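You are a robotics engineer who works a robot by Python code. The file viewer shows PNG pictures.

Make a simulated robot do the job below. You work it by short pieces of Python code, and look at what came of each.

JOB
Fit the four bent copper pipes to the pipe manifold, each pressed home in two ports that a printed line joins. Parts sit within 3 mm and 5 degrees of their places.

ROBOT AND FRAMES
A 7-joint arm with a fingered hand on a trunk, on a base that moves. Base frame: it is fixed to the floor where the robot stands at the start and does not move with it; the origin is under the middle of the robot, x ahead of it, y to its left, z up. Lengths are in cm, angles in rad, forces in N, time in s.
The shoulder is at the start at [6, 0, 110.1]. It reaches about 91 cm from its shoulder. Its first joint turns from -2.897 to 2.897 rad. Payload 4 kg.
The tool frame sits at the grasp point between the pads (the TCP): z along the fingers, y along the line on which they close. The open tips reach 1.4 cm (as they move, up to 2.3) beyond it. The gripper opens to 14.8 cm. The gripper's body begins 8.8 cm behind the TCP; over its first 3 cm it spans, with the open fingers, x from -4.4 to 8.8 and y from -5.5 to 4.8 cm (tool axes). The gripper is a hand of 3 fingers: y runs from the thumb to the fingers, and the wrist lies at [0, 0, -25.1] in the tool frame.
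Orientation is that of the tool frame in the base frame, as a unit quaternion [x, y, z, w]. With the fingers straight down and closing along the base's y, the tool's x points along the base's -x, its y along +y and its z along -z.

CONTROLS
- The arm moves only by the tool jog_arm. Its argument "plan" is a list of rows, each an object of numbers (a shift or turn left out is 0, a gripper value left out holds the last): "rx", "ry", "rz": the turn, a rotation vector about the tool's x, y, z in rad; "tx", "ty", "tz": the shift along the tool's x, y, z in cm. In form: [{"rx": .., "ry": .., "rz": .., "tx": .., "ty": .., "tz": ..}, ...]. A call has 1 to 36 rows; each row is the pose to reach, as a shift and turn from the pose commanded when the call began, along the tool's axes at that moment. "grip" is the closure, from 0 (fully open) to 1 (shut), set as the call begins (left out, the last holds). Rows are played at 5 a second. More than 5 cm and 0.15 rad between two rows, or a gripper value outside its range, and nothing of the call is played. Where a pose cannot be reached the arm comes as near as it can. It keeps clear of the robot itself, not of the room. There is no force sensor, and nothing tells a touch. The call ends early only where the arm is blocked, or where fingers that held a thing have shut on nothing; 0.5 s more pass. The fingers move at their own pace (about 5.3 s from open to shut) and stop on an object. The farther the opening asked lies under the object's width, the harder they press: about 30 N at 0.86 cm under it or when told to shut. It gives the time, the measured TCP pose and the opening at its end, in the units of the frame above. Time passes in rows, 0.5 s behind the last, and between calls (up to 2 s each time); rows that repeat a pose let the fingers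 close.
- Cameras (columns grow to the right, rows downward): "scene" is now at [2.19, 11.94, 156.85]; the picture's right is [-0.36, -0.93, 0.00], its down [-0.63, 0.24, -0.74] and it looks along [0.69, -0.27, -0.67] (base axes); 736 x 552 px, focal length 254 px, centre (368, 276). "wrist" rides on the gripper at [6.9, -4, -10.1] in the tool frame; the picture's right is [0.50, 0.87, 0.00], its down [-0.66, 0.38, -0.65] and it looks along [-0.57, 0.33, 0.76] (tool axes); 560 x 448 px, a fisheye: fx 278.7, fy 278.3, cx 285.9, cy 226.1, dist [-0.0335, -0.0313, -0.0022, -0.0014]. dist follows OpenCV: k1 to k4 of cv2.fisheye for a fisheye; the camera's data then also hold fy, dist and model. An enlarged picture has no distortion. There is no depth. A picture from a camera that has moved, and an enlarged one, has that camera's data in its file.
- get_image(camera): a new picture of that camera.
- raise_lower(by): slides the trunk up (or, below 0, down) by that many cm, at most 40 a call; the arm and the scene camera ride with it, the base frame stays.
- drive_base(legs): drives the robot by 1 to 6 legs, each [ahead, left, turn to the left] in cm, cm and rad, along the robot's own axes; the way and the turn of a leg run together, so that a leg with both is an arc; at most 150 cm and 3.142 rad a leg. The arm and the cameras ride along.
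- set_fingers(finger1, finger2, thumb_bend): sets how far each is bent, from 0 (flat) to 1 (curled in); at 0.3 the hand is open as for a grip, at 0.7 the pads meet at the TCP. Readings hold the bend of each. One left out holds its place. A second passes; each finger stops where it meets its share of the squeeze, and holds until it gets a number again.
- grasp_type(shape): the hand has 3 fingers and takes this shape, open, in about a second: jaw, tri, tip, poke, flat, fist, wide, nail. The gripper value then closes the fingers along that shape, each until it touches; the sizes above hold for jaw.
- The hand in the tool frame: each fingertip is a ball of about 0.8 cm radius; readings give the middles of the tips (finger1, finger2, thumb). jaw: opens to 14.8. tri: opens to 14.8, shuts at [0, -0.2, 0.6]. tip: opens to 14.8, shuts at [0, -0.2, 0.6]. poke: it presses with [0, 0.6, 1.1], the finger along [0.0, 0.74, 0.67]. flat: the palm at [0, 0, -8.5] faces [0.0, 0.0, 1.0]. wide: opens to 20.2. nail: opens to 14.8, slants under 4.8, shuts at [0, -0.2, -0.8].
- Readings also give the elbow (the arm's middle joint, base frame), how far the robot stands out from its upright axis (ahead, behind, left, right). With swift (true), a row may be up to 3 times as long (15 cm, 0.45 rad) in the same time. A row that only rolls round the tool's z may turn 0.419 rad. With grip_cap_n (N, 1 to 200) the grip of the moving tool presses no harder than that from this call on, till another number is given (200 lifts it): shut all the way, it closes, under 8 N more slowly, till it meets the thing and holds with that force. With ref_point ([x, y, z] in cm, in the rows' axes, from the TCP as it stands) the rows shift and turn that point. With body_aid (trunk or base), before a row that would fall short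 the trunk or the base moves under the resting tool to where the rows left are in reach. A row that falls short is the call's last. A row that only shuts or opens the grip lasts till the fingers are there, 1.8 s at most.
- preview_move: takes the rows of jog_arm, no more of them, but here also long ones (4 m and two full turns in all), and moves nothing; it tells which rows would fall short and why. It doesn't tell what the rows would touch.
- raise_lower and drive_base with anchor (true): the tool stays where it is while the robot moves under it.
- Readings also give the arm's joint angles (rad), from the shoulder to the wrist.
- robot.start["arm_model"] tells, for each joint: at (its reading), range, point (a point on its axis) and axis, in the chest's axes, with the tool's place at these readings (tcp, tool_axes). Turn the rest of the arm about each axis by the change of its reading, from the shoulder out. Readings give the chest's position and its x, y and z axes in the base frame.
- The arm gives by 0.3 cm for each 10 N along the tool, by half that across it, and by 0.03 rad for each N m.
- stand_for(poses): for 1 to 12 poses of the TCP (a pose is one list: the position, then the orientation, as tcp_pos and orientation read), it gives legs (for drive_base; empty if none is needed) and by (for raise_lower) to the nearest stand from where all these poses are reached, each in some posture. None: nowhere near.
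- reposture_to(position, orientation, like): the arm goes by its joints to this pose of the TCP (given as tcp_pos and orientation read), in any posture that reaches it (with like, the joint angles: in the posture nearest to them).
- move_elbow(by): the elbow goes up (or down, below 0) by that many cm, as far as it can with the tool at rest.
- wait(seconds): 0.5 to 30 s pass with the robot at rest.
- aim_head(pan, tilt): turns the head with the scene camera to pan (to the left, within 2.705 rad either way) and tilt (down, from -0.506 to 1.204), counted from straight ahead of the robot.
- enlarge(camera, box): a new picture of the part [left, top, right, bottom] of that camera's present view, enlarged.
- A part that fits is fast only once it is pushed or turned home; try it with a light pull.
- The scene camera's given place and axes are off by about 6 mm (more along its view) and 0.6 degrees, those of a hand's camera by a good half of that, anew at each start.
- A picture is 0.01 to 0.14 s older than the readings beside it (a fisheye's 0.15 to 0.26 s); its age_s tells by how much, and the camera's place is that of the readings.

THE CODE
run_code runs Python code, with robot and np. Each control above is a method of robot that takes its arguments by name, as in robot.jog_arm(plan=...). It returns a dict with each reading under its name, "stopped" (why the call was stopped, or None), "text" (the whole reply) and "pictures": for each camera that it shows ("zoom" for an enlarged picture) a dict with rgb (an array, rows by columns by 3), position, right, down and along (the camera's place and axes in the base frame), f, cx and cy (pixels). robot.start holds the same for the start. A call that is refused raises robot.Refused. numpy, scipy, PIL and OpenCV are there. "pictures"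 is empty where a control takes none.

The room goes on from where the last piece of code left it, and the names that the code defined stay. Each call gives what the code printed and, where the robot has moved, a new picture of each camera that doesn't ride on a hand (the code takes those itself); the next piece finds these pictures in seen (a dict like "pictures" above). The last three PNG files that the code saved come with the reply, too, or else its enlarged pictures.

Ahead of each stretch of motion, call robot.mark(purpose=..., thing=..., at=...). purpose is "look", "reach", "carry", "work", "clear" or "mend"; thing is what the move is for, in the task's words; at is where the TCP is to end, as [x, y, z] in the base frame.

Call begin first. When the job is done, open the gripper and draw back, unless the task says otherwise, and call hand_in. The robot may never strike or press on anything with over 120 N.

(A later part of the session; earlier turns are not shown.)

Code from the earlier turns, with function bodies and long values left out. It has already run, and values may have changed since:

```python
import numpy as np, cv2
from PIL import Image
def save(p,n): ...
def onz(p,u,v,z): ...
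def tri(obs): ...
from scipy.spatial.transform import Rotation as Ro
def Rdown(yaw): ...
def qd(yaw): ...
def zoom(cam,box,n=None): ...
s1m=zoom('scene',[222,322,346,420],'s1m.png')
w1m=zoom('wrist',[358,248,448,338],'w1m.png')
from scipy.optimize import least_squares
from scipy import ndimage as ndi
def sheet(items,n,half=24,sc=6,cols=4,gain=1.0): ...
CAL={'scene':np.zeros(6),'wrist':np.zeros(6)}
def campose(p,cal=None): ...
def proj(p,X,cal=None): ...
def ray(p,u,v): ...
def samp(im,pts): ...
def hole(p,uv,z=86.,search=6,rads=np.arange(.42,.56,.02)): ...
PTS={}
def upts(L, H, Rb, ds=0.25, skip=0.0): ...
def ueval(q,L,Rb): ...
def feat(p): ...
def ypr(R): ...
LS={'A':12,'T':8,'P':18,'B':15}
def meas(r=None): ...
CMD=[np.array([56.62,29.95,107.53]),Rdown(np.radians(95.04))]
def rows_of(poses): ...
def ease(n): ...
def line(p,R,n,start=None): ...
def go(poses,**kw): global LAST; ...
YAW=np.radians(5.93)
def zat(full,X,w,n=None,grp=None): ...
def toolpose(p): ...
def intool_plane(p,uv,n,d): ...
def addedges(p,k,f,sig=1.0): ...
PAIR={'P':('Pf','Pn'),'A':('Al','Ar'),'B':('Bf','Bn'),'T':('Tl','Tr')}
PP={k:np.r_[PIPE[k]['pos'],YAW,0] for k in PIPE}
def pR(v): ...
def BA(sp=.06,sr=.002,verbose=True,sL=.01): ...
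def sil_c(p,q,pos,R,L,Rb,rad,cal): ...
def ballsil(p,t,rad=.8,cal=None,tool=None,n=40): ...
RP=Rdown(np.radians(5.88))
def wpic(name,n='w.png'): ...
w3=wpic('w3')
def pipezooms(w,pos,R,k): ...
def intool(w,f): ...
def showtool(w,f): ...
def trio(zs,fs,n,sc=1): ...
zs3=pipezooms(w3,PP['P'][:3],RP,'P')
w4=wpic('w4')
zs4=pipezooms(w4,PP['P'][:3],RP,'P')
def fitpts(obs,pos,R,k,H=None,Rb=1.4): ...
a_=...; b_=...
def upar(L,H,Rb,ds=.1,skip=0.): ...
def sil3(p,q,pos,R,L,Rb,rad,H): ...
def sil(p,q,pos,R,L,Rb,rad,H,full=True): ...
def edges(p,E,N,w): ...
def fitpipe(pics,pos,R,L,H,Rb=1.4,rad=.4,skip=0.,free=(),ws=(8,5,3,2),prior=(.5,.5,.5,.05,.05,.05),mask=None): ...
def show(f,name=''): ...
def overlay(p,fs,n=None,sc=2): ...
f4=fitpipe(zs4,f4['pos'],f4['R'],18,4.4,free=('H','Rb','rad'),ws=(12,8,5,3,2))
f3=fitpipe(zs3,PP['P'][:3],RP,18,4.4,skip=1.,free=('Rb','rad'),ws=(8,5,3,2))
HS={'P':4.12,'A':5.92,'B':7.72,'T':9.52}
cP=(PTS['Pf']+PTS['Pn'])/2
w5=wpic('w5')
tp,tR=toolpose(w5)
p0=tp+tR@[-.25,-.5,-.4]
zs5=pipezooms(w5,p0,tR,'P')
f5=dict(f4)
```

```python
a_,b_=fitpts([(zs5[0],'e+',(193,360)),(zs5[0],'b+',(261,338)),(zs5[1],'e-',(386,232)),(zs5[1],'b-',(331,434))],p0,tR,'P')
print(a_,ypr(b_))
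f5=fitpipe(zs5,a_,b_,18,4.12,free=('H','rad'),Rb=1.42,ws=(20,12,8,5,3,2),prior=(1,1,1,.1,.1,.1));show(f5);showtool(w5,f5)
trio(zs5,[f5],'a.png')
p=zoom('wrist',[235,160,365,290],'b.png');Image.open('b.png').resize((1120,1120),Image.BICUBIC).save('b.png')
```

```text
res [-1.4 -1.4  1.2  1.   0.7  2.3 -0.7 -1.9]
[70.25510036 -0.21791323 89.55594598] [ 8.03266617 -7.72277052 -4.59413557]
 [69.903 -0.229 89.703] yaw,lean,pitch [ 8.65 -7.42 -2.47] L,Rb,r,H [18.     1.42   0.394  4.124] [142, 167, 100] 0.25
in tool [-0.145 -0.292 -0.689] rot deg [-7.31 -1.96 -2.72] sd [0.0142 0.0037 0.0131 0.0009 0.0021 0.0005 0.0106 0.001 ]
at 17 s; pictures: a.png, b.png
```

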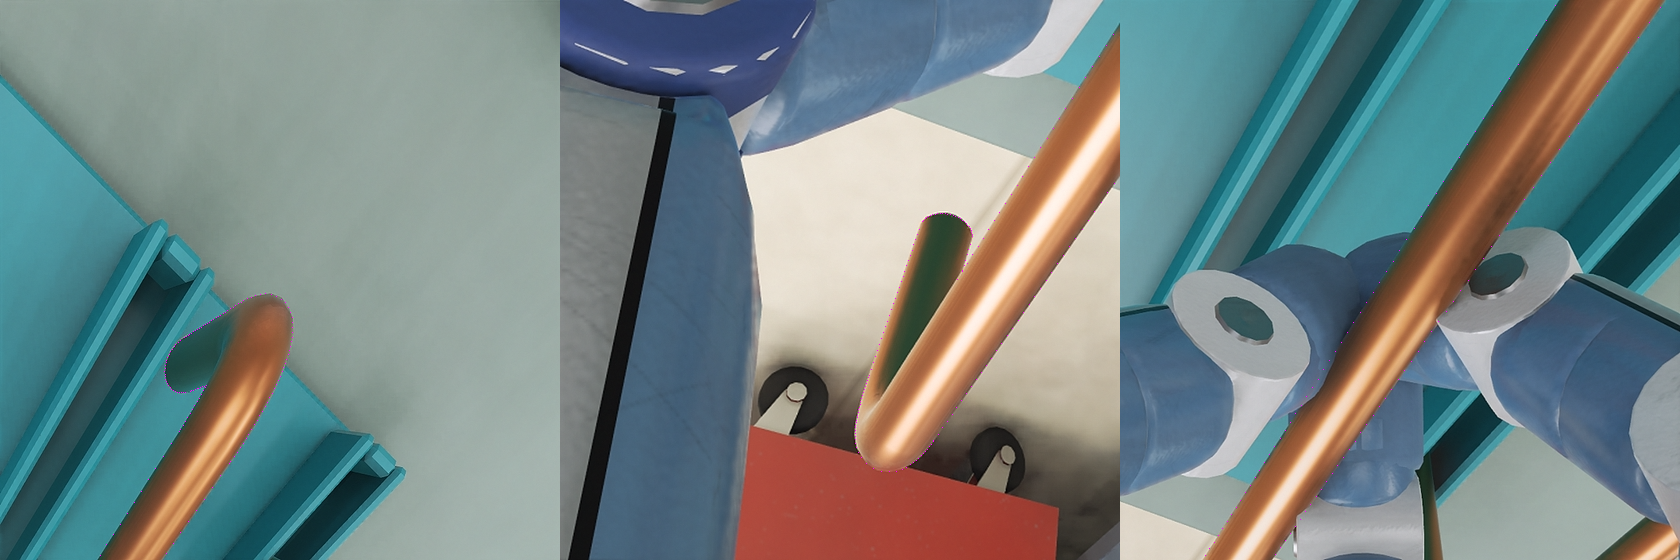

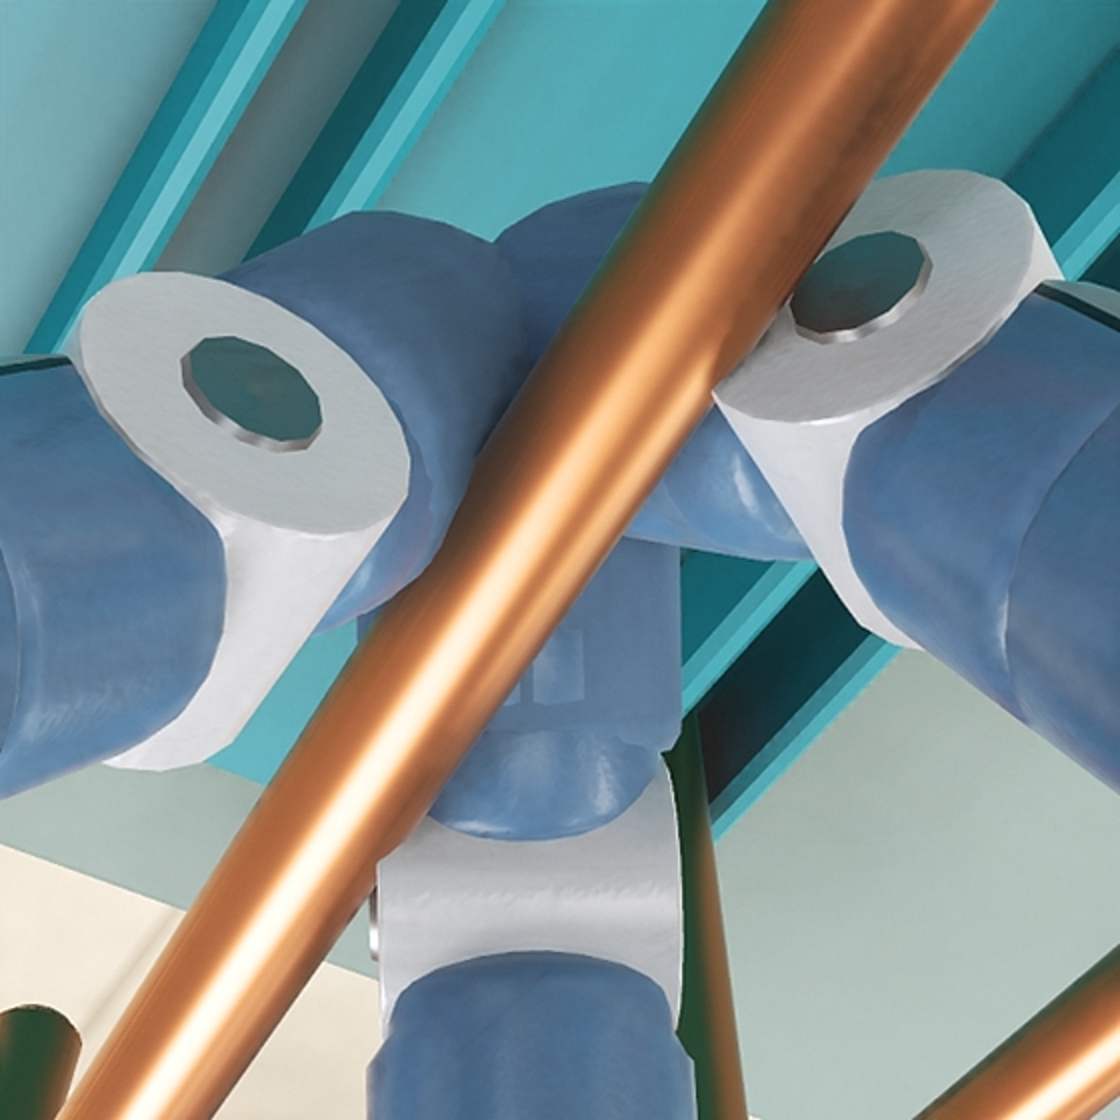

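```python
U3=np.array([np.cos(YAW),np.sin(YAW),0]);V3=np.array([-np.sin(YAW),np.cos(YAW),0]);Z3=np.array([0,0,1.])
def bez(ctrl,R,n,turn=(0,1)):
    p0,R0=CMD;C=np.array([p0]+[np.array(c,float) for c in ctrl]);rv=Ro.from_matrix(R0.T@R).as_rotvec();out=[]
    def pt(s):
        c=C.copy()
        while len(c)>1: c=c[:-1]*(1-s)+c[1:]*s
        return c[0]
    ss=np.linspace(0,1,400);P=np.array([pt(s) for s in ss]);d=np.r_[0,np.cumsum(np.linalg.norm(np.diff(P,axis=0),axis=1))]
    for i,e in enumerate(ease(n)):
        t=np.clip(((i+1)/n-turn[0])/(turn[1]-turn[0]),0,1);t=t*t*(3-2*t)
        out.append((pt(np.interp(e*d[-1],d,ss)),R0@Ro.from_rotvec(rv*t).as_matrix()))
    return out
ih=intool(w5,f5)
Rt=Rdown(YAW)@ih[1].T;pt_=cP+Z3*(4.12+1.3)-Rt@ih[0]
path=bez([CMD[0]+10*U3+4*Z3,pt_-6*U3-3*V3+4*Z3,pt_],Rt,18)
for p,R in path[1::2]: print(np.round([(p-CMD[0])@U3,(p-CMD[0])@V3,p[2]],1),end=' ')
r=go(path)
w6=wpic('w6');tp,tR=toolpose(w6)
zs6=pipezooms(w6,tp+tR@ih[0],tR@ih[1],'P')
f6=dict(f5);f6.update(pos=tp+tR@ih[0],R=tR@ih[1]);trio(zs6,[f6],'a.png')
```

```text
[ 1.1  0.  89.5] [ 4.2  0.3 90.4] [ 8.8  1.1 91.4] [14.2  2.3 92. ] [19.8  4.  92.1] [25.1  5.8 91.8] [29.4  7.5 90.9] [32.2  8.7 89.8] [33.2  9.2 89.3] time_s: 21.5
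tcp_pos: [102.09, 12.14, 89.3]
orientation: [0.997, 0.031, 0.013, -0.062]
finger_gap: 0.28
shape: jaw
bend: [0.71, 0.71, 0.68]
fingertips: [[0.41, 0.06, 0.6], [-0.47, 0.05, 0.52], [-0.01, -0.8, 0.35]]
joint angles: [-0.84, 0.728, -0.513, 1.689, 0.51, 0.965, 0.122]
elbow: [94.69, 34.42, 132.91]
joints allow a turn about the tool's z of: [3.316, -4.363]
trunk travel left (down, up): [-53.6, 5.4]
robot x, y, heading: [75.09, 56.52, -1.481]
stands out: [54.6, 30.7, 32.2, 27.2]
chest position: [75.06, 56.58, 110.2]
chest axes: [[0.0881, -0.9961, -0.0001], [0.9961, 0.0881, -0.0002], [0.0002, -0.0001, 1.0]]
head pan, tilt: [-0.367, 0.737]
stopped: None | meas-cmd [-0.01  0.09  0.03] [-0.0049 -0.002  -0.0061]
at 21 s; pictures: scene, w.png, a.png
```

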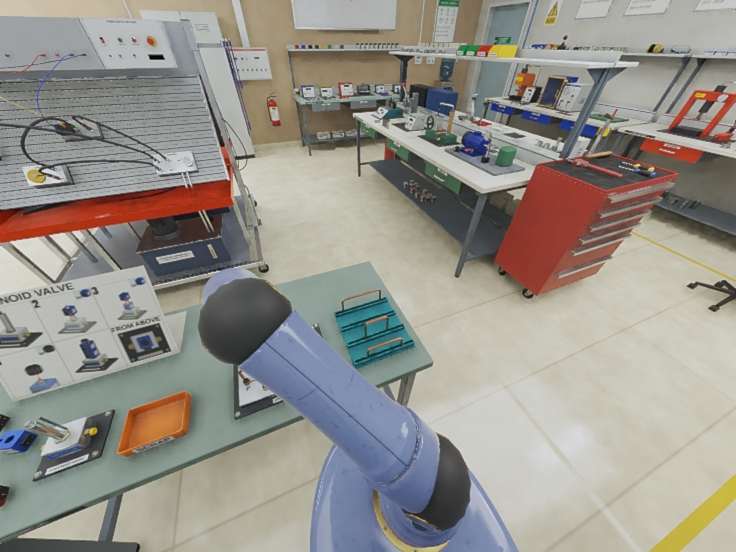

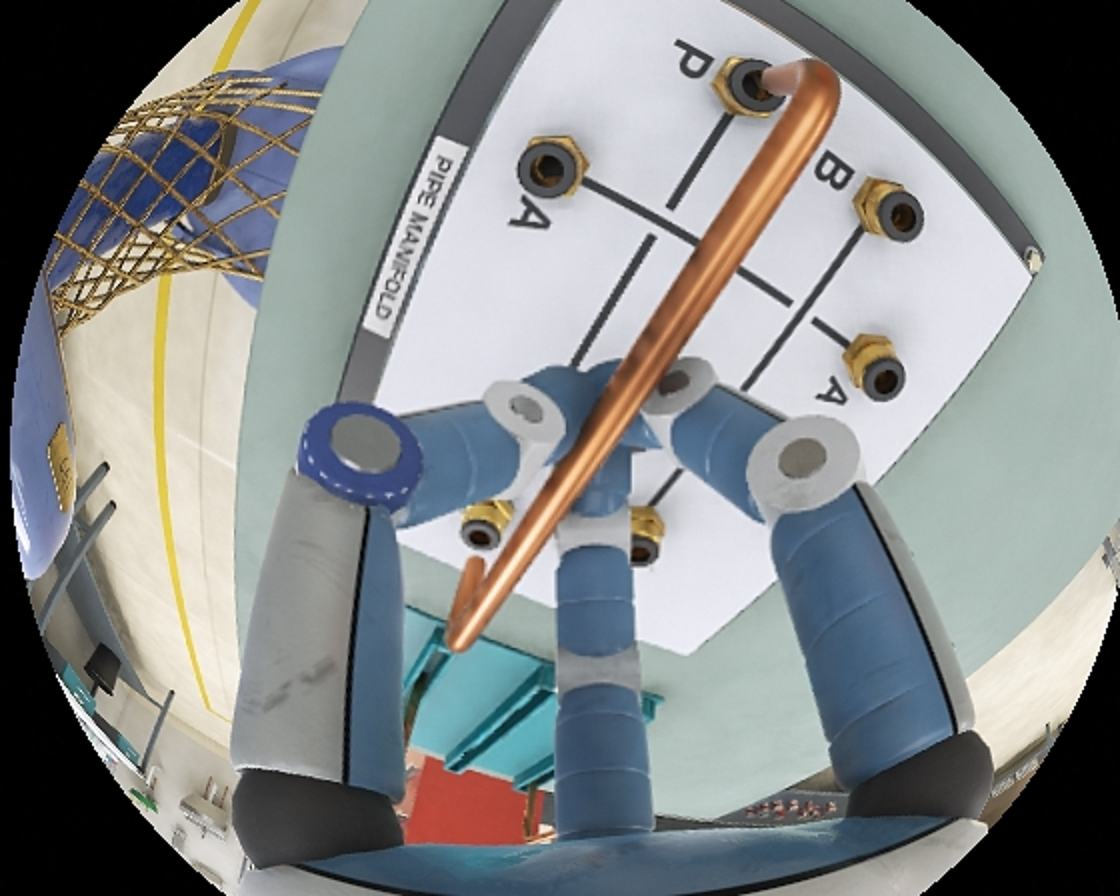

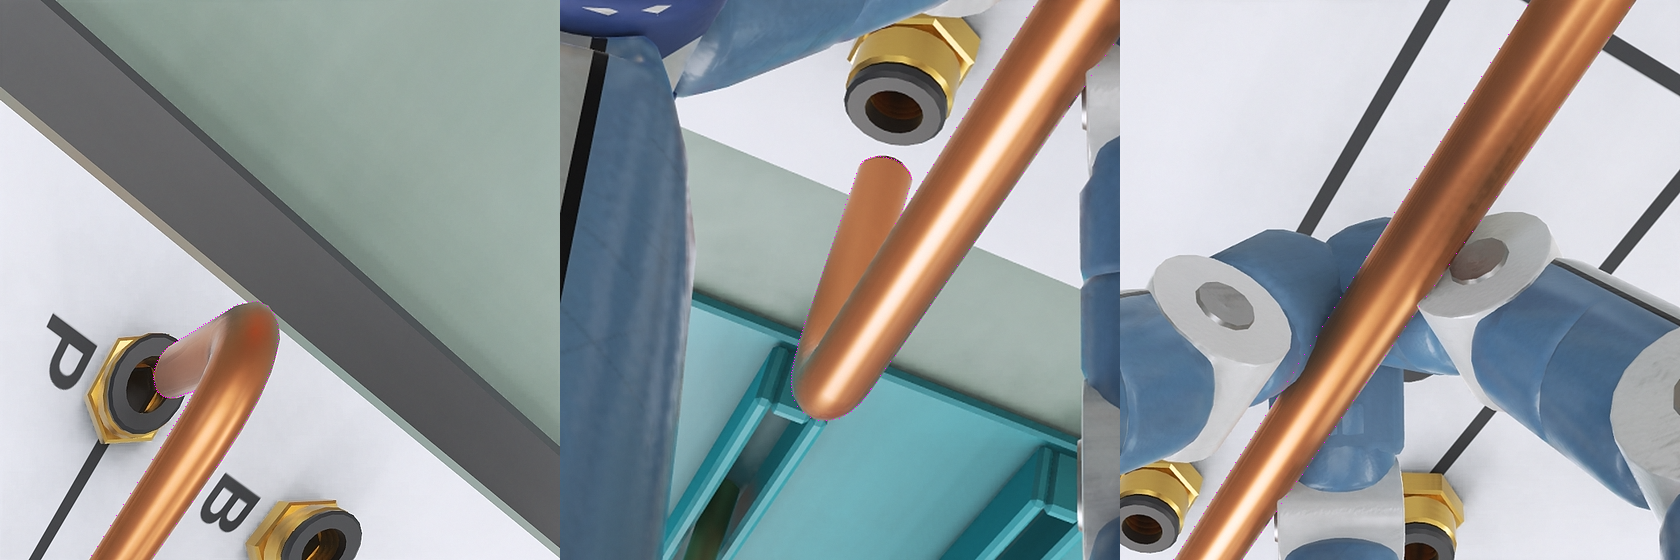

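```python
from scipy.optimize import minimize
def hole2(p,X,search=14):
    B=np.asarray(p['rgb']).astype(float)[...,2];B=np.log(np.clip(ndi.gaussian_filter(B,.7),0,120)+15)
    t=np.linspace(0,2*np.pi,72,endpoint=False);c0=proj(p,X)
    e=proj(p,X+.43*np.c_[np.cos(t),np.sin(t),0*t])-c0
    tn=np.roll(e,-1,0)-np.roll(e,1,0);n=np.c_[tn[:,1],-tn[:,0]];n/=np.linalg.norm(n,axis=1)[:,None];n*=np.sign((n*e).sum(1))[:,None]
    G=np.stack(np.meshgrid(np.arange(-search,search+.1),np.arange(-search,search+.1)),-1).reshape(-1,1,2)
    q=c0+G+e;sc=np.clip(samp(B,q+2*n)-samp(B,q-2*n),-.3,.7).mean(1);d=G[sc.argmax(),0];x=np.r_[d,1.]
    for w in(3,2):
        s=np.arange(-w,w+.01,.1);Q=(c0+x[:2]+e*x[2])[:,None]+s[None,:,None]*n[:,None]
        Bl=np.exp(B/2);g=samp(Bl,Q+.7*n[:,None])-samp(Bl,Q-.7*n[:,None]);j=g.argmax(1);i=np.arange(72);E=Q[i,j];ok=(g[i,j]>.5)&(j>0)&(j<len(s)-1)
        if ok.sum()<10: return c0,0,0,c0+e
        f=least_squares(lambda x:np.r_[((c0+x[:2]+e*x[2]-E)*n).sum(1)[ok],(x[2]-1)/.03],x,loss='cauchy',f_scale=.4);x=f.x
    return c0+x[:2],.43*x[2],(np.abs(f.fun[:-1])<.8).sum()/72,c0+x[:2]+e*x[2]
def seeports(w,keys,n='b.png',search=30,minq=.4):
    obs=[];it=[]
    for k in keys:
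        p=zat(w,PTS[k],64);c,rad,q,e=hole2(p,PTS[k],search);print(k,np.round(c-proj(p,PTS[k]),1),round(rad,3),round(q,2),'f',p['f'])
        it.append((p,*c,e[::2]))
        if q>minq: obs.append((p,k,c,.5 if q>.8 else 1.))
    if n: sheet(it,n,half=90,sc=1.5,cols=len(it))
    return obs
def pnp(w,obs):
    g=w['grp']
    def res(x): return np.concatenate([(proj(p,PTS[k],{'wrist':CAL['wrist'],g:x})-c)/s for p,k,c,s in obs]+[x/np.array([.1]*3+[.003]*3)])
    s=least_squares(res,np.zeros(6),x_scale='jac');CAL[g]=s.x;print('pnp',np.round(s.x[:3],3),np.round(s.x[3:]*1e3,1),'res',np.round(s.fun[:-6],1))
def ends(f,k):
    out=[]
    for s in(1,-1):
        e=f['pos']+f['R']@[s*f['L']/2,0,f['H']];kk=min(PAIR[k],key=lambda j:np.linalg.norm(PTS[j]-e));d=e-PTS[kk]
        out.append(np.array([d@U3,d@V3,d[2]]));print('end at',kk,'u,v,z',np.round(out[-1],3))
    return out
o6=seeports(w6,['Pf','Pn','Al','Ar','Bf','Bn']);pnp(w6,o6)
def inworld(w,ih):
    tp,tR=toolpose(w);o,Rc=campose(w);o0,Rc0=campose(w,{'wrist':CAL['wrist']})
    return o+Rc@Rc0.T@(tp+tR@ih[0]-o0),Rc@Rc0.T@tR@ih[1]
f6=fitpipe(zs6,*inworld(w6,ih),18,4.12,free=('H','rad','Rb'),Rb=1.42,ws=(5,3,2));show(f6);showtool(w6,f6);ends(f6,'P');
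```

```text
Pf [-8.7 -3.1] 0.453 0.69 f 962.2
Pn [-10.   -4.6] 0.449 1.0 f 2089.0
Al [-13.6  -5.1] 0.453 0.94 f 1718.8
Ar [-10.3  -5.7] 0.45 0.99 f 1472.0
Bf [-8.  -3.6] 0.451 0.99 f 1010.5
Bn [-10.7  -6.5] 0.449 0.72 f 2089.0
pnp [ 0.057 -0.008 -0.002] [-2.9  2.3  2. ] res [ 0.3 -0.9  0.4 -0.   0.  -0.4 -0.2  1.  -0.8 -0.2  0.7  0.4]
 [102.09   12.185  90.013] yaw,lean,pitch [ 6.09 -0.45 -0.24] L,Rb,r,H [18.     1.418  0.394  4.135] [142, 168, 104] 0.23
in tool [-0.144 -0.284 -0.687] rot deg [-7.35 -1.95 -2.69] sd [0.015  0.0035 0.0149 0.0013 0.0022 0.0005 0.0166 0.001  0.0226]
end at Pf u,v,z [ 0.145 -0.086  1.277]
end at Pn u,v,z [ 0.143 -0.136  1.353]
at 21 s; pictures: b.png
```

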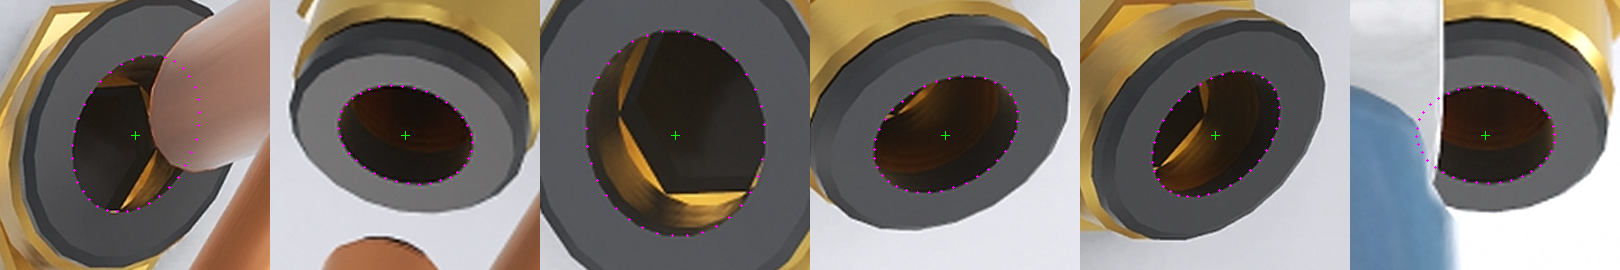

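```python
def target(f,k,h):
    a,b=[PTS[j] for j in PAIR[k]];d=a-b
    if d@f['R'][:,0]<0: d=-d
    return (a+b)/2+Z3*(f['H']+h),Rdown(np.arctan2(d[1],d[0]))
def correct(f,k,h):
    p,R=target(f,k,h);D=R@f['R'].T
    return p+D@(CMD[0]-f['pos']),D@CMD[1]
NV=[6]
def look(k,ih,ports,ws=(5,3,2),free=(),skip=0.,search=30,prior=(.5,.5,.5,.05,.05,.05),pose=None,full=False):
    NV[0]+=1;w=wpic('w%d'%NV[0],'w.png' if full else None);o=seeports(w,ports,search=search);pnp(w,o)
    p,R=pose or inworld(w,ih);zs=pipezooms(w,p,R,k)
    f=fitpipe(zs,p,R,LS[k],HS[k],Rb=1.42,rad=.394,free=free,ws=ws,skip=skip,prior=prior);show(f);ih=showtool(w,f);ends(f,k);trio(zs,[f],'a.png')
    f['zs']=zs;f['w']=w;f['obs']=o
    return f,ih
r=go(line(*correct(f6,'P',.3),5))
f7,ih=look('P',intool(w6,f6),['Pf','Pn','Al','Ar','Bf','Bn'])
```

```text
time_s: 22.9
tcp_pos: [102.02, 12.24, 88.21]
orientation: [0.997, 0.027, 0.014, -0.067]
finger_gap: 0.28
shape: jaw
bend: [0.71, 0.71, 0.68]
fingertips: [[0.41, 0.06, 0.6], [-0.47, 0.05, 0.52], [-0.01, -0.8, 0.35]]
joint angles: [-0.826, 0.745, -0.501, 1.696, 0.525, 0.948, 0.112]
elbow: [94.49, 33.8, 132.69]
joints allow a turn about the tool's z of: [3.316, -4.363]
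trunk travel left (down, up): [-53.6, 5.4]
robot x, y, heading: [75.09, 56.52, -1.481]
stands out: [54.6, 30.7, 32.0, 27.2]
chest position: [75.05, 56.59, 110.2]
chest axes: [[0.0881, -0.9961, 0.0], [0.9961, 0.0881, -0.0001], [0.0001, 0.0, 1.0]]
head pan, tilt: [-0.367, 0.737]
stopped: None | meas-cmd [ 0.09  0.12 -0.04] [-0.0031 -0.0034 -0.0007]
Pf [-17.8   7.9] 0.452 0.61 f 876.1
Pn [-21.9  12.9] 0.451 0.65 f 2089.0
Al [-30.4  14. ] 0.451 0.9 f 1710.7
Ar [-18.3   9. ] 0.449 0.94 f 1390.9
Bf [-14.5   7. ] 0.45 1.0 f 889.7
Bn [-21.6  11.7] 0.448 0.79 f 2089.0
pnp [ 0.189 -0.129  0.03 ] [-1.   0.9  1.7] res [ 0.5 -0.8  0.2 -0.1  0.1 -0.2 -0.2  0.6 -0.7 -0.2  0.6  0.2]
 [101.961  12.217  88.856] yaw,lean,pitch [5.62 0.05 0.05] L,Rb,r,H [18.     1.42   0.394  4.12 ] [140, 166, 100] 0.24
in tool [-0.155 -0.284 -0.689] rot deg [-7.33 -1.85 -2.72] sd [0.0129 0.0024 0.0119 0.0009 0.0019 0.0005]
end at Pf u,v,z [ 0.042 -0.078  0.18 ]
end at Pn u,v,z [0.04  0.017 0.165]
at 23 s; pictures: scene, b.png, a.png
```

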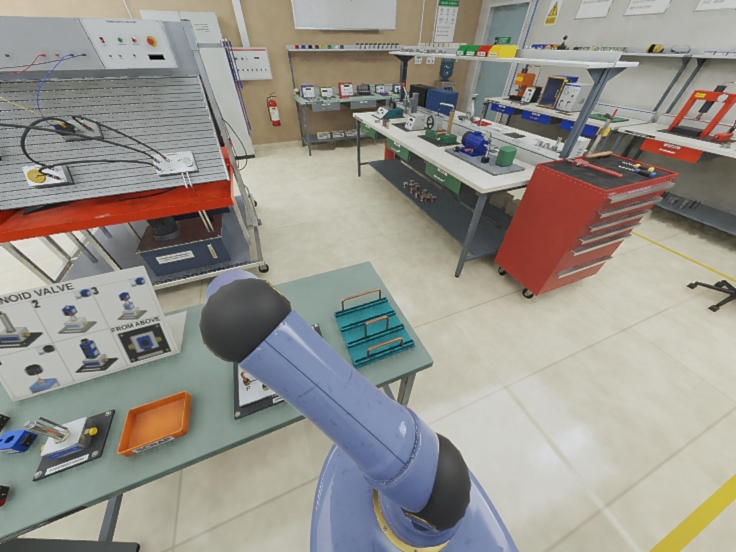

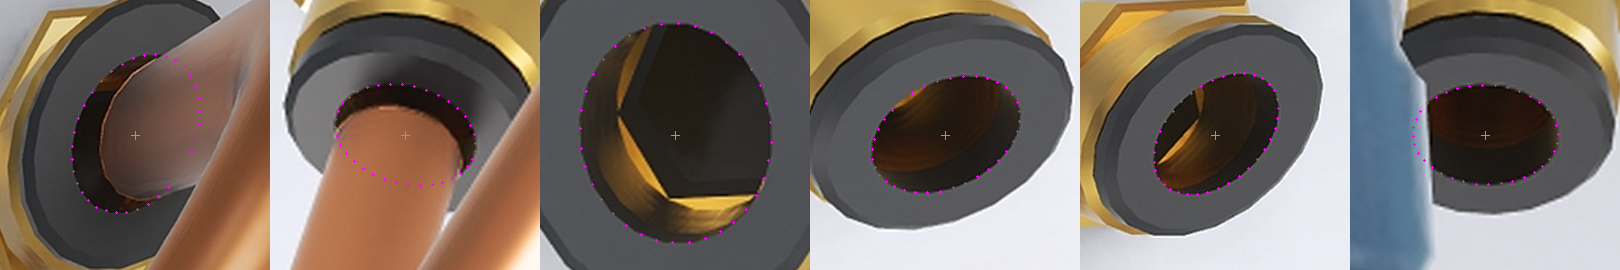

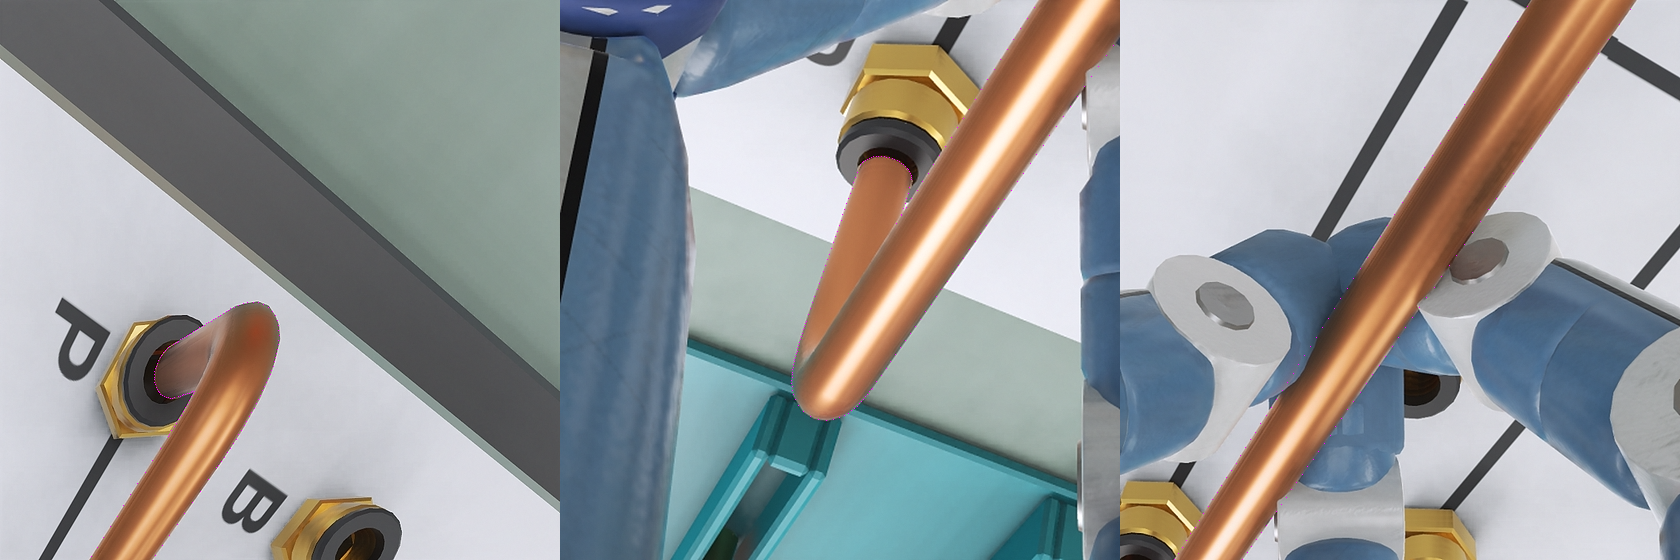

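```python
path=[correct(f7,'P',h) for h in(.15,.1,.02,-.12,-.32,-.54,-.7)]
robot.mark(purpose='work',thing='bent copper pipe into the two P ports',at=[float(x) for x in correct(f7,'P',-1.5)[0]])
r=go(path)
f8,ih8=look('P',ih,['Pf','Pn','Al','Ar','Bf','Bn'],skip=1.,ws=(12,8,5,3,2))
```

```text
time_s: 24.8
tcp_pos: [101.82, 12.11, 87.32]
orientation: [0.997, 0.031, 0.014, -0.066]
finger_gap: 0.28
shape: jaw
bend: [0.71, 0.71, 0.68]
fingertips: [[0.39, -0.05, 0.63], [-0.47, 0.05, 0.52], [-0.01, -0.8, 0.35]]
joint angles: [-0.819, 0.761, -0.49, 1.698, 0.531, 0.93, 0.098]
elbow: [94.71, 33.44, 132.3]
joints allow a turn about the tool's z of: [3.316, -4.189]
trunk travel left (down, up): [-53.6, 5.4]
robot x, y, heading: [75.09, 56.52, -1.481]
stands out: [54.6, 30.7, 31.9, 27.2]
chest position: [75.06, 56.58, 110.2]
chest axes: [[0.0881, -0.9961, -0.0001], [0.9961, 0.0881, -0.0002], [0.0002, -0.0001, 1.0]]
head pan, tilt: [-0.367, 0.737]
stopped: None | meas-cmd [-0.07 -0.04 -0.06] [-0.0043 -0.0025 -0.0035]
Pf [-15.8 -10.3] 0.435 0.38 f 851.3
Pn [-23.1   4.1] 0.454 0.5 f 2089.0
Al [-32.1  -8.6] 0.456 0.9 f 1743.7
Ar [-11.9  -2.9] 0.453 1.0 f 1357.9
Bf [-8.3 -5.3] 0.455 0.99 f 844.7
Bn [-19.7   2. ] 0.451 0.79 f 2089.0
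pnp [ 0.166 -0.025  0.115] [-1.3  1.8  2.6] res [ 0.2 -0.3  0.1 -0.2 -0.3  0.5 -0.1 -0.3  0.5  0.3]
 [101.876  12.252  88.187] yaw,lean,pitch [ 5.74 -0.21  0.13] L,Rb,r,H [18.     1.42   0.394  4.12 ] [91, 126, 105] 0.26
in tool [-0.096 -0.283 -0.828] rot deg [-7.59 -1.73 -2.35] sd [0.0161 0.0026 0.0134 0.0015 0.0025 0.0006]
end at Pf u,v,z [-0.034 -0.034 -0.476]
end at Pn u,v,z [-0.036  0.024 -0.517]
at 25 s; pictures: scene, b.png, a.png
```

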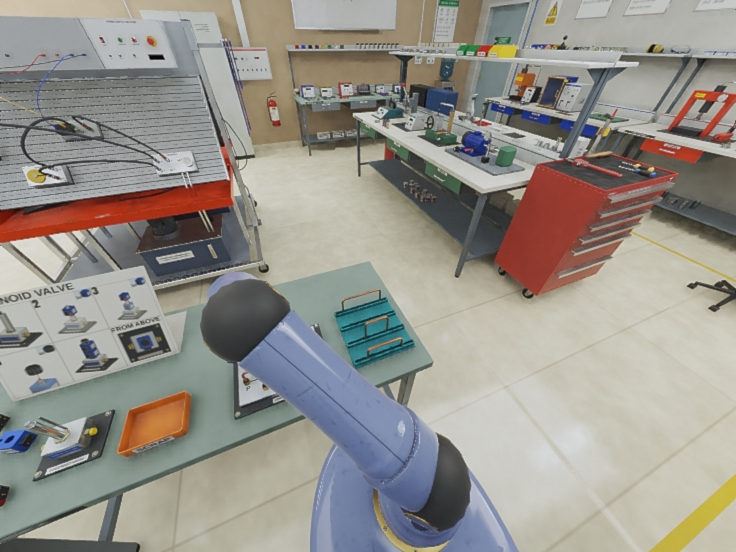

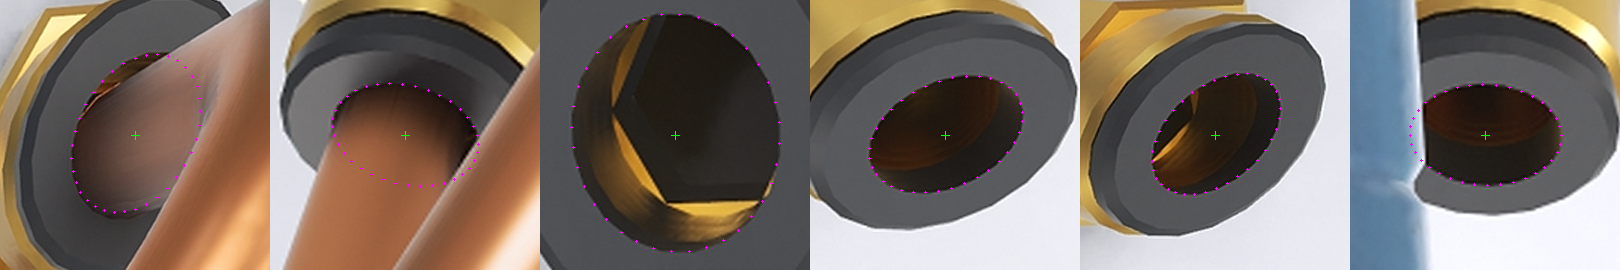

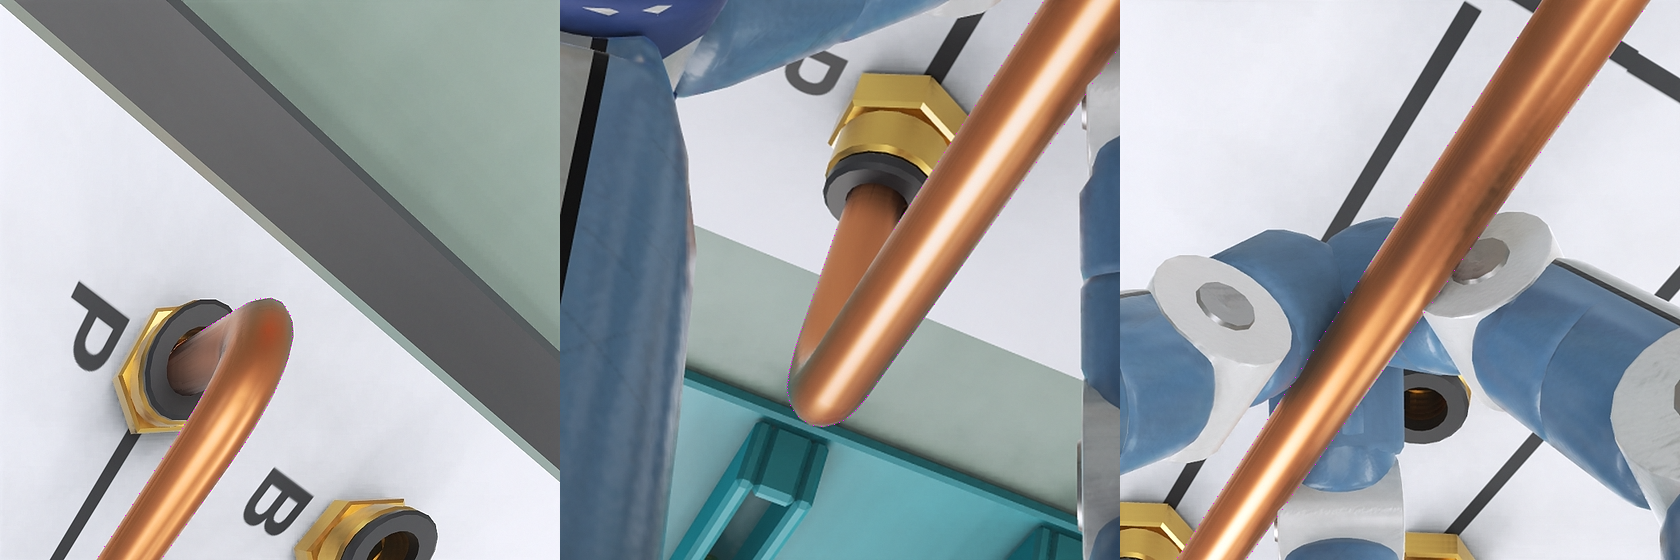

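```python
def at_bar(pos,R,y,z,x=0.): return pos-R@np.array([x,y,z]),R
def release_up(f,ih,Rn,ztop=2.15):
    p0,R0=CMD;c=p0+R0@ih[0];rv=Ro.from_matrix(R0.T@Rn).as_rotvec();out=[]
    for sy,sz,sr in zip((.05,.3,.7,1,1,1,1,1,1),(0,0,0,.04,.18,.42,.69,.91,1),ease(9)):
        R=R0@Ro.from_rotvec(rv*sr).as_matrix()
        out.append(at_bar(c,R,ih[0][1]+(-.55-ih[0][1])*sy,ih[0][2]+(ztop-ih[0][2])*sz,ih[0][0]*(1-sz)))
    return out
path=release_up(f8,ih8,Rdown(YAW))
robot.mark(purpose='reach',thing='top of the P pipe, to press it home',at=[float(x) for x in path[-1][0]])
r=go(path,grip=.8)
f9,ih9=look('P',None,['Pf','Pn','Al','Ar','Bf','Bn'],skip=1.,ws=(25,16,8,5,3,2),pose=(f8['pos'],f8['R']),full=True)
```

```text
time_s: 27.0
tcp_pos: [101.76, 11.78, 90.56]
orientation: [0.999, 0.054, 0.0, 0.002]
finger_gap: 2.93
shape: jaw
bend: [0.62, 0.62, 0.62]
fingertips: [[1.99, 1.17, 0.68], [-2.04, 1.17, 0.56], [0.02, -2.33, 0.63]]
joint angles: [-0.939, 0.66, -0.576, 1.787, 0.468, 0.831, 0.119]
elbow: [94.18, 37.07, 134.96]
joints allow a turn about the tool's z of: [3.316, -4.363]
trunk travel left (down, up): [-53.6, 5.4]
robot x, y, heading: [75.09, 56.52, -1.481]
stands out: [51.8, 30.7, 32.1, 27.2]
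chest position: [75.11, 56.56, 110.13]
chest axes: [[0.0881, -0.9961, 0.0], [0.9961, 0.0881, -0.0002], [0.0002, 0.0, 1.0]]
head pan, tilt: [-0.367, 0.737]
stopped: None | meas-cmd [-0.05  0.01  0.18] [-0.004  -0.0002 -0.0045]
Pf [-12.    5.1] 0.451 0.49 f 872.5
Pn [-1.3 21.2] 0.455 0.42 f 2089.0
Al [-16.5  16.9] 0.451 0.92 f 1525.7
Ar [-0.9  6.3] 0.453 0.97 f 1563.0
Bf [-5.   2.4] 0.454 0.99 f 1065.0
Bn [0. 0.] 0 0 f 2089.0
pnp [ 0.155 -0.116  0.061] [ 3.  -6.5  7.6] res [ 1.3 -0.5 -0.  -0.   0.2  0.  -0.6  0.3 -0.2 -0.2]
 [101.966  12.308  87.87 ] yaw,lean,pitch [ 6.33  0.3  -4.16] L,Rb,r,H [18.     1.42   0.394  4.12 ] [90, 18, 33] 0.45
in tool [ 0.05  -0.581  2.46 ] rot deg [ 0.3  -4.27 -0.73] sd [0.0341 0.014  0.0646 0.0048 0.0055 0.0016]
end at Pf u,v,z [-0.27   0.14  -1.456]
end at Pn u,v,z [-0.225  0.013 -0.15 ]
at 27 s; pictures: scene, w.png, b.png, a.png
```

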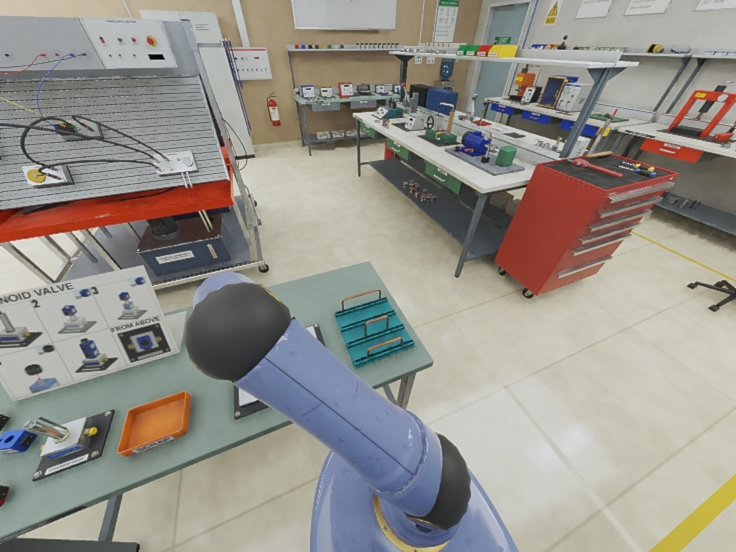

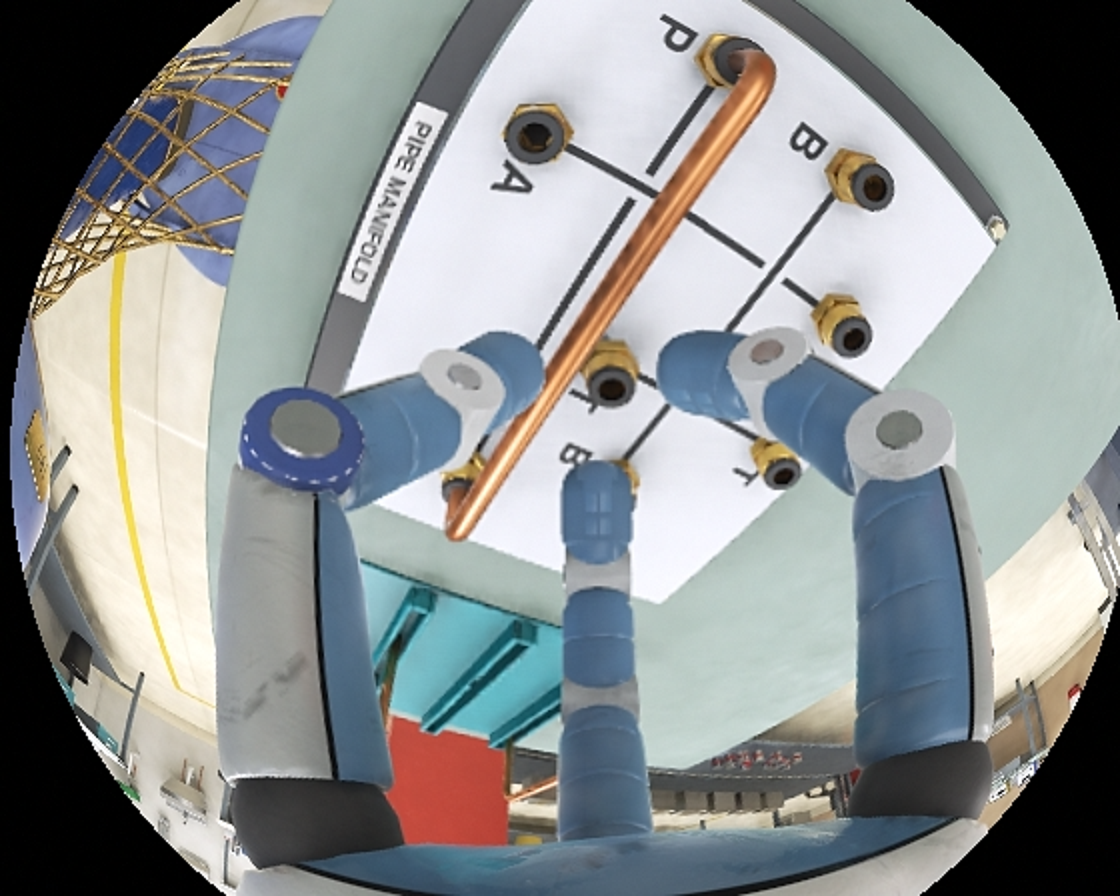

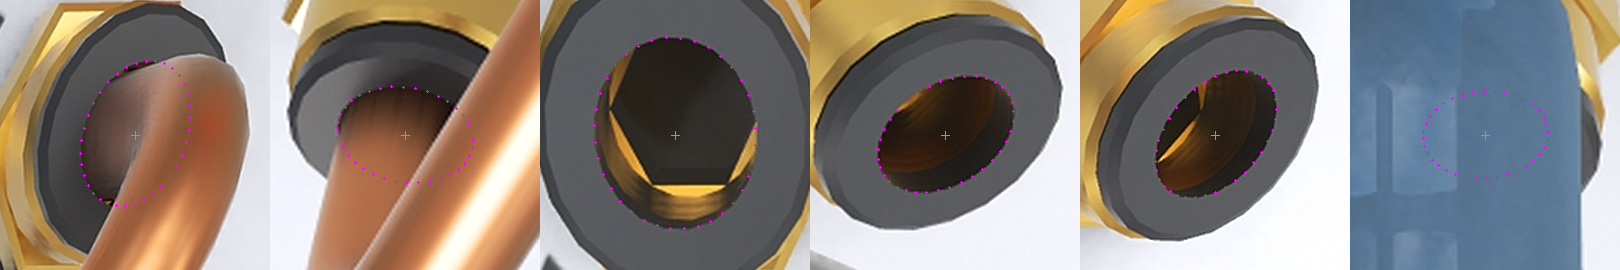

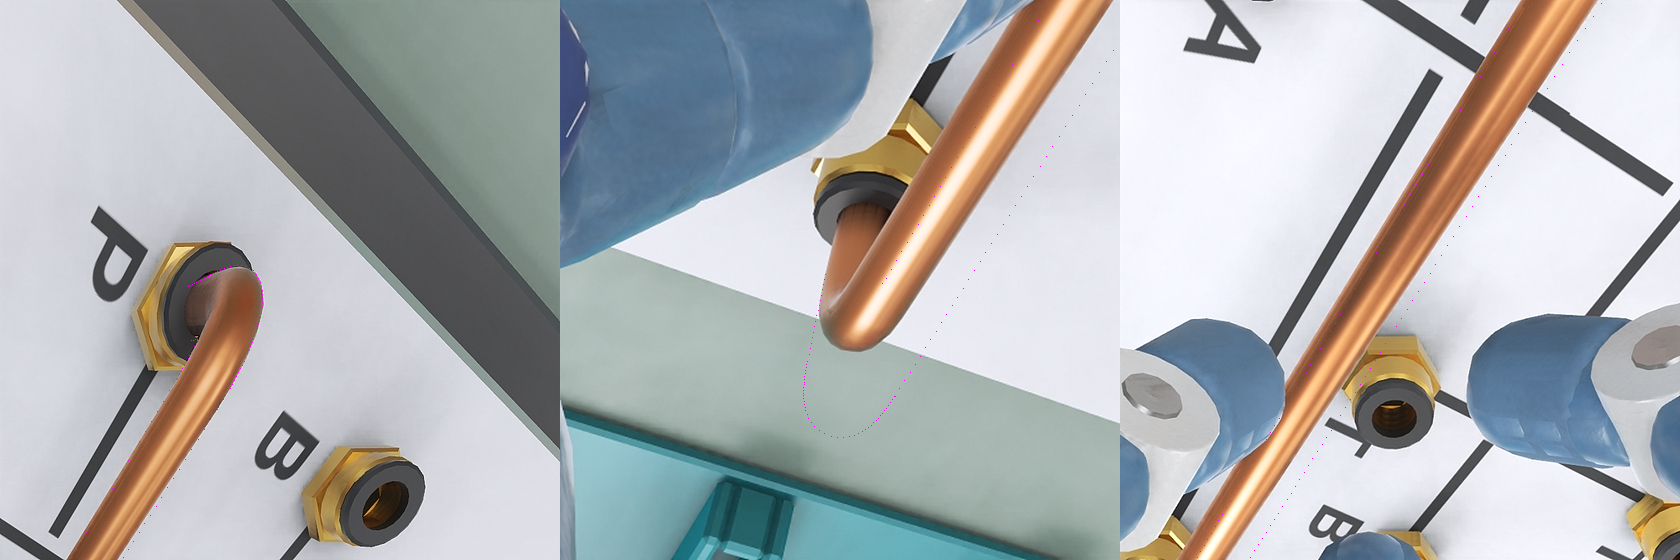

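```python
def seatpose(k,d1,d2,lean=0.,sgn=1):
    a,b=[PTS[j] for j in PAIR[k]][::sgn];dd=a-b
    R=Rdown(np.arctan2(dd[1],dd[0]))@Ro.from_rotvec([lean,-(d1-d2)/LS[k],0]).as_matrix()
    return (a+b)/2-R@[0,0,HS[k]-(d1+d2)/2],R
def escore(zs,k,pos,R,skip):
    q=upar(LS[k],HS[k],1.42,skip=skip)[::3];tot=[]
    for p in zs:
        if '_L2' not in p: p['_L2']=np.sqrt(ndi.gaussian_filter(np.asarray(p['rgb']).astype(float),(.7,.7,0))+8)*16
        E,N,vis=sil(p,q,pos,R,LS[k],1.42,.394,HS[k]);vis&=(E>4).all(1)&(E<555).all(1);E=E[vis];N=N[vis]
        C=p.setdefault('_C',p['_L2'][...,0]-p['_L2'][...,2]);tot.append(np.clip(samp(C,E-5*N)-samp(C,E+5*N),-30,30).mean() if len(E) else 0)
    return np.mean(tot)
def seatfit(k,zs,sgn=1):
    best=max((escore(zs,k,*seatpose(k,d,d,l,sgn),2.),d,l) for d in np.arange(0,2.3,.1) for l in(-.06,-.03,0,.03,.06));print('init',np.round(best,2))
    f=fitpipe(zs,*seatpose(k,best[1],best[1],best[2],sgn),LS[k],HS[k],Rb=1.42,rad=.394,skip=best[1]+.4,ws=(12,8,5,3,2),prior=(.1,.1,.3,.03,.02,.005));return f
def lookseat(k,ports,sgn=1,full=False):
    NV[0]+=1;w=wpic('w%d'%NV[0],'w.png' if full else None);o=seeports(w,ports,search=36);pnp(w,o)
    zs=pipezooms(w,*seatpose(k,1.4,1.4,0,sgn),k);f=seatfit(k,zs,sgn);show(f);ih=showtool(w,f);ends(f,k);trio(zs,[f],'a.png')
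    f['zs']=zs;f['w']=w;f['obs']=o
    return f,ih
f9,ih9=lookseat('P',['Pf','Pn','Al','Ar','Bf','Tl','Tr'])
w=f9['w'];z=zat(w,PTS['Ar'],64,'c.png');print('line crossing',tri([(s1m,254,218),(w1m,243,307),(w,(772+.5)/2-.5,(272+.5)/2-.5)]))
```

```text
Pf [-12.    5.1] 0.451 0.47 f 872.5
Pn [-1.4 21.1] 0.453 0.43 f 2089.0
Al [-16.5  16.9] 0.451 0.89 f 1525.7
Ar [-0.9  6.2] 0.453 0.97 f 1563.0
Bf [-5.   2.4] 0.454 0.99 f 1065.0
Tl [-6.  17.6] 0.451 1.0 f 2089.0
Tr [ 3.8 12.1] 0.452 1.0 f 2000.6
pnp [ 0.166 -0.104  0.062] [ 3.6 -7.   7.3] res [ 1.1 -0.5  0.2  0.1  0.  -0.1 -0.3  0.5 -0.3 -0.4  0.6  0.  -0.7 -0. ]
init [27.82  1.7   0.  ]
 [101.902  12.277  87.086] yaw,lean,pitch [ 5.9  -0.03 -0.12] L,Rb,r,H [18.     1.42   0.394  4.12 ] [102, 118, 129] 0.25
in tool [-0.018 -0.56   3.246] rot deg [-0.05 -0.24 -0.31] sd [0.0159 0.004  0.018  0.0034 0.0033 0.0009]
end at Pf u,v,z [-0.023  0.026 -1.616]
end at Pn u,v,z [-0.025  0.035 -1.579]
line crossing (array([106.34,   7.31,  82.81]), [0.08, 0.01, 0.07])
at 27 s; pictures: b.png, a.png, c.png
```

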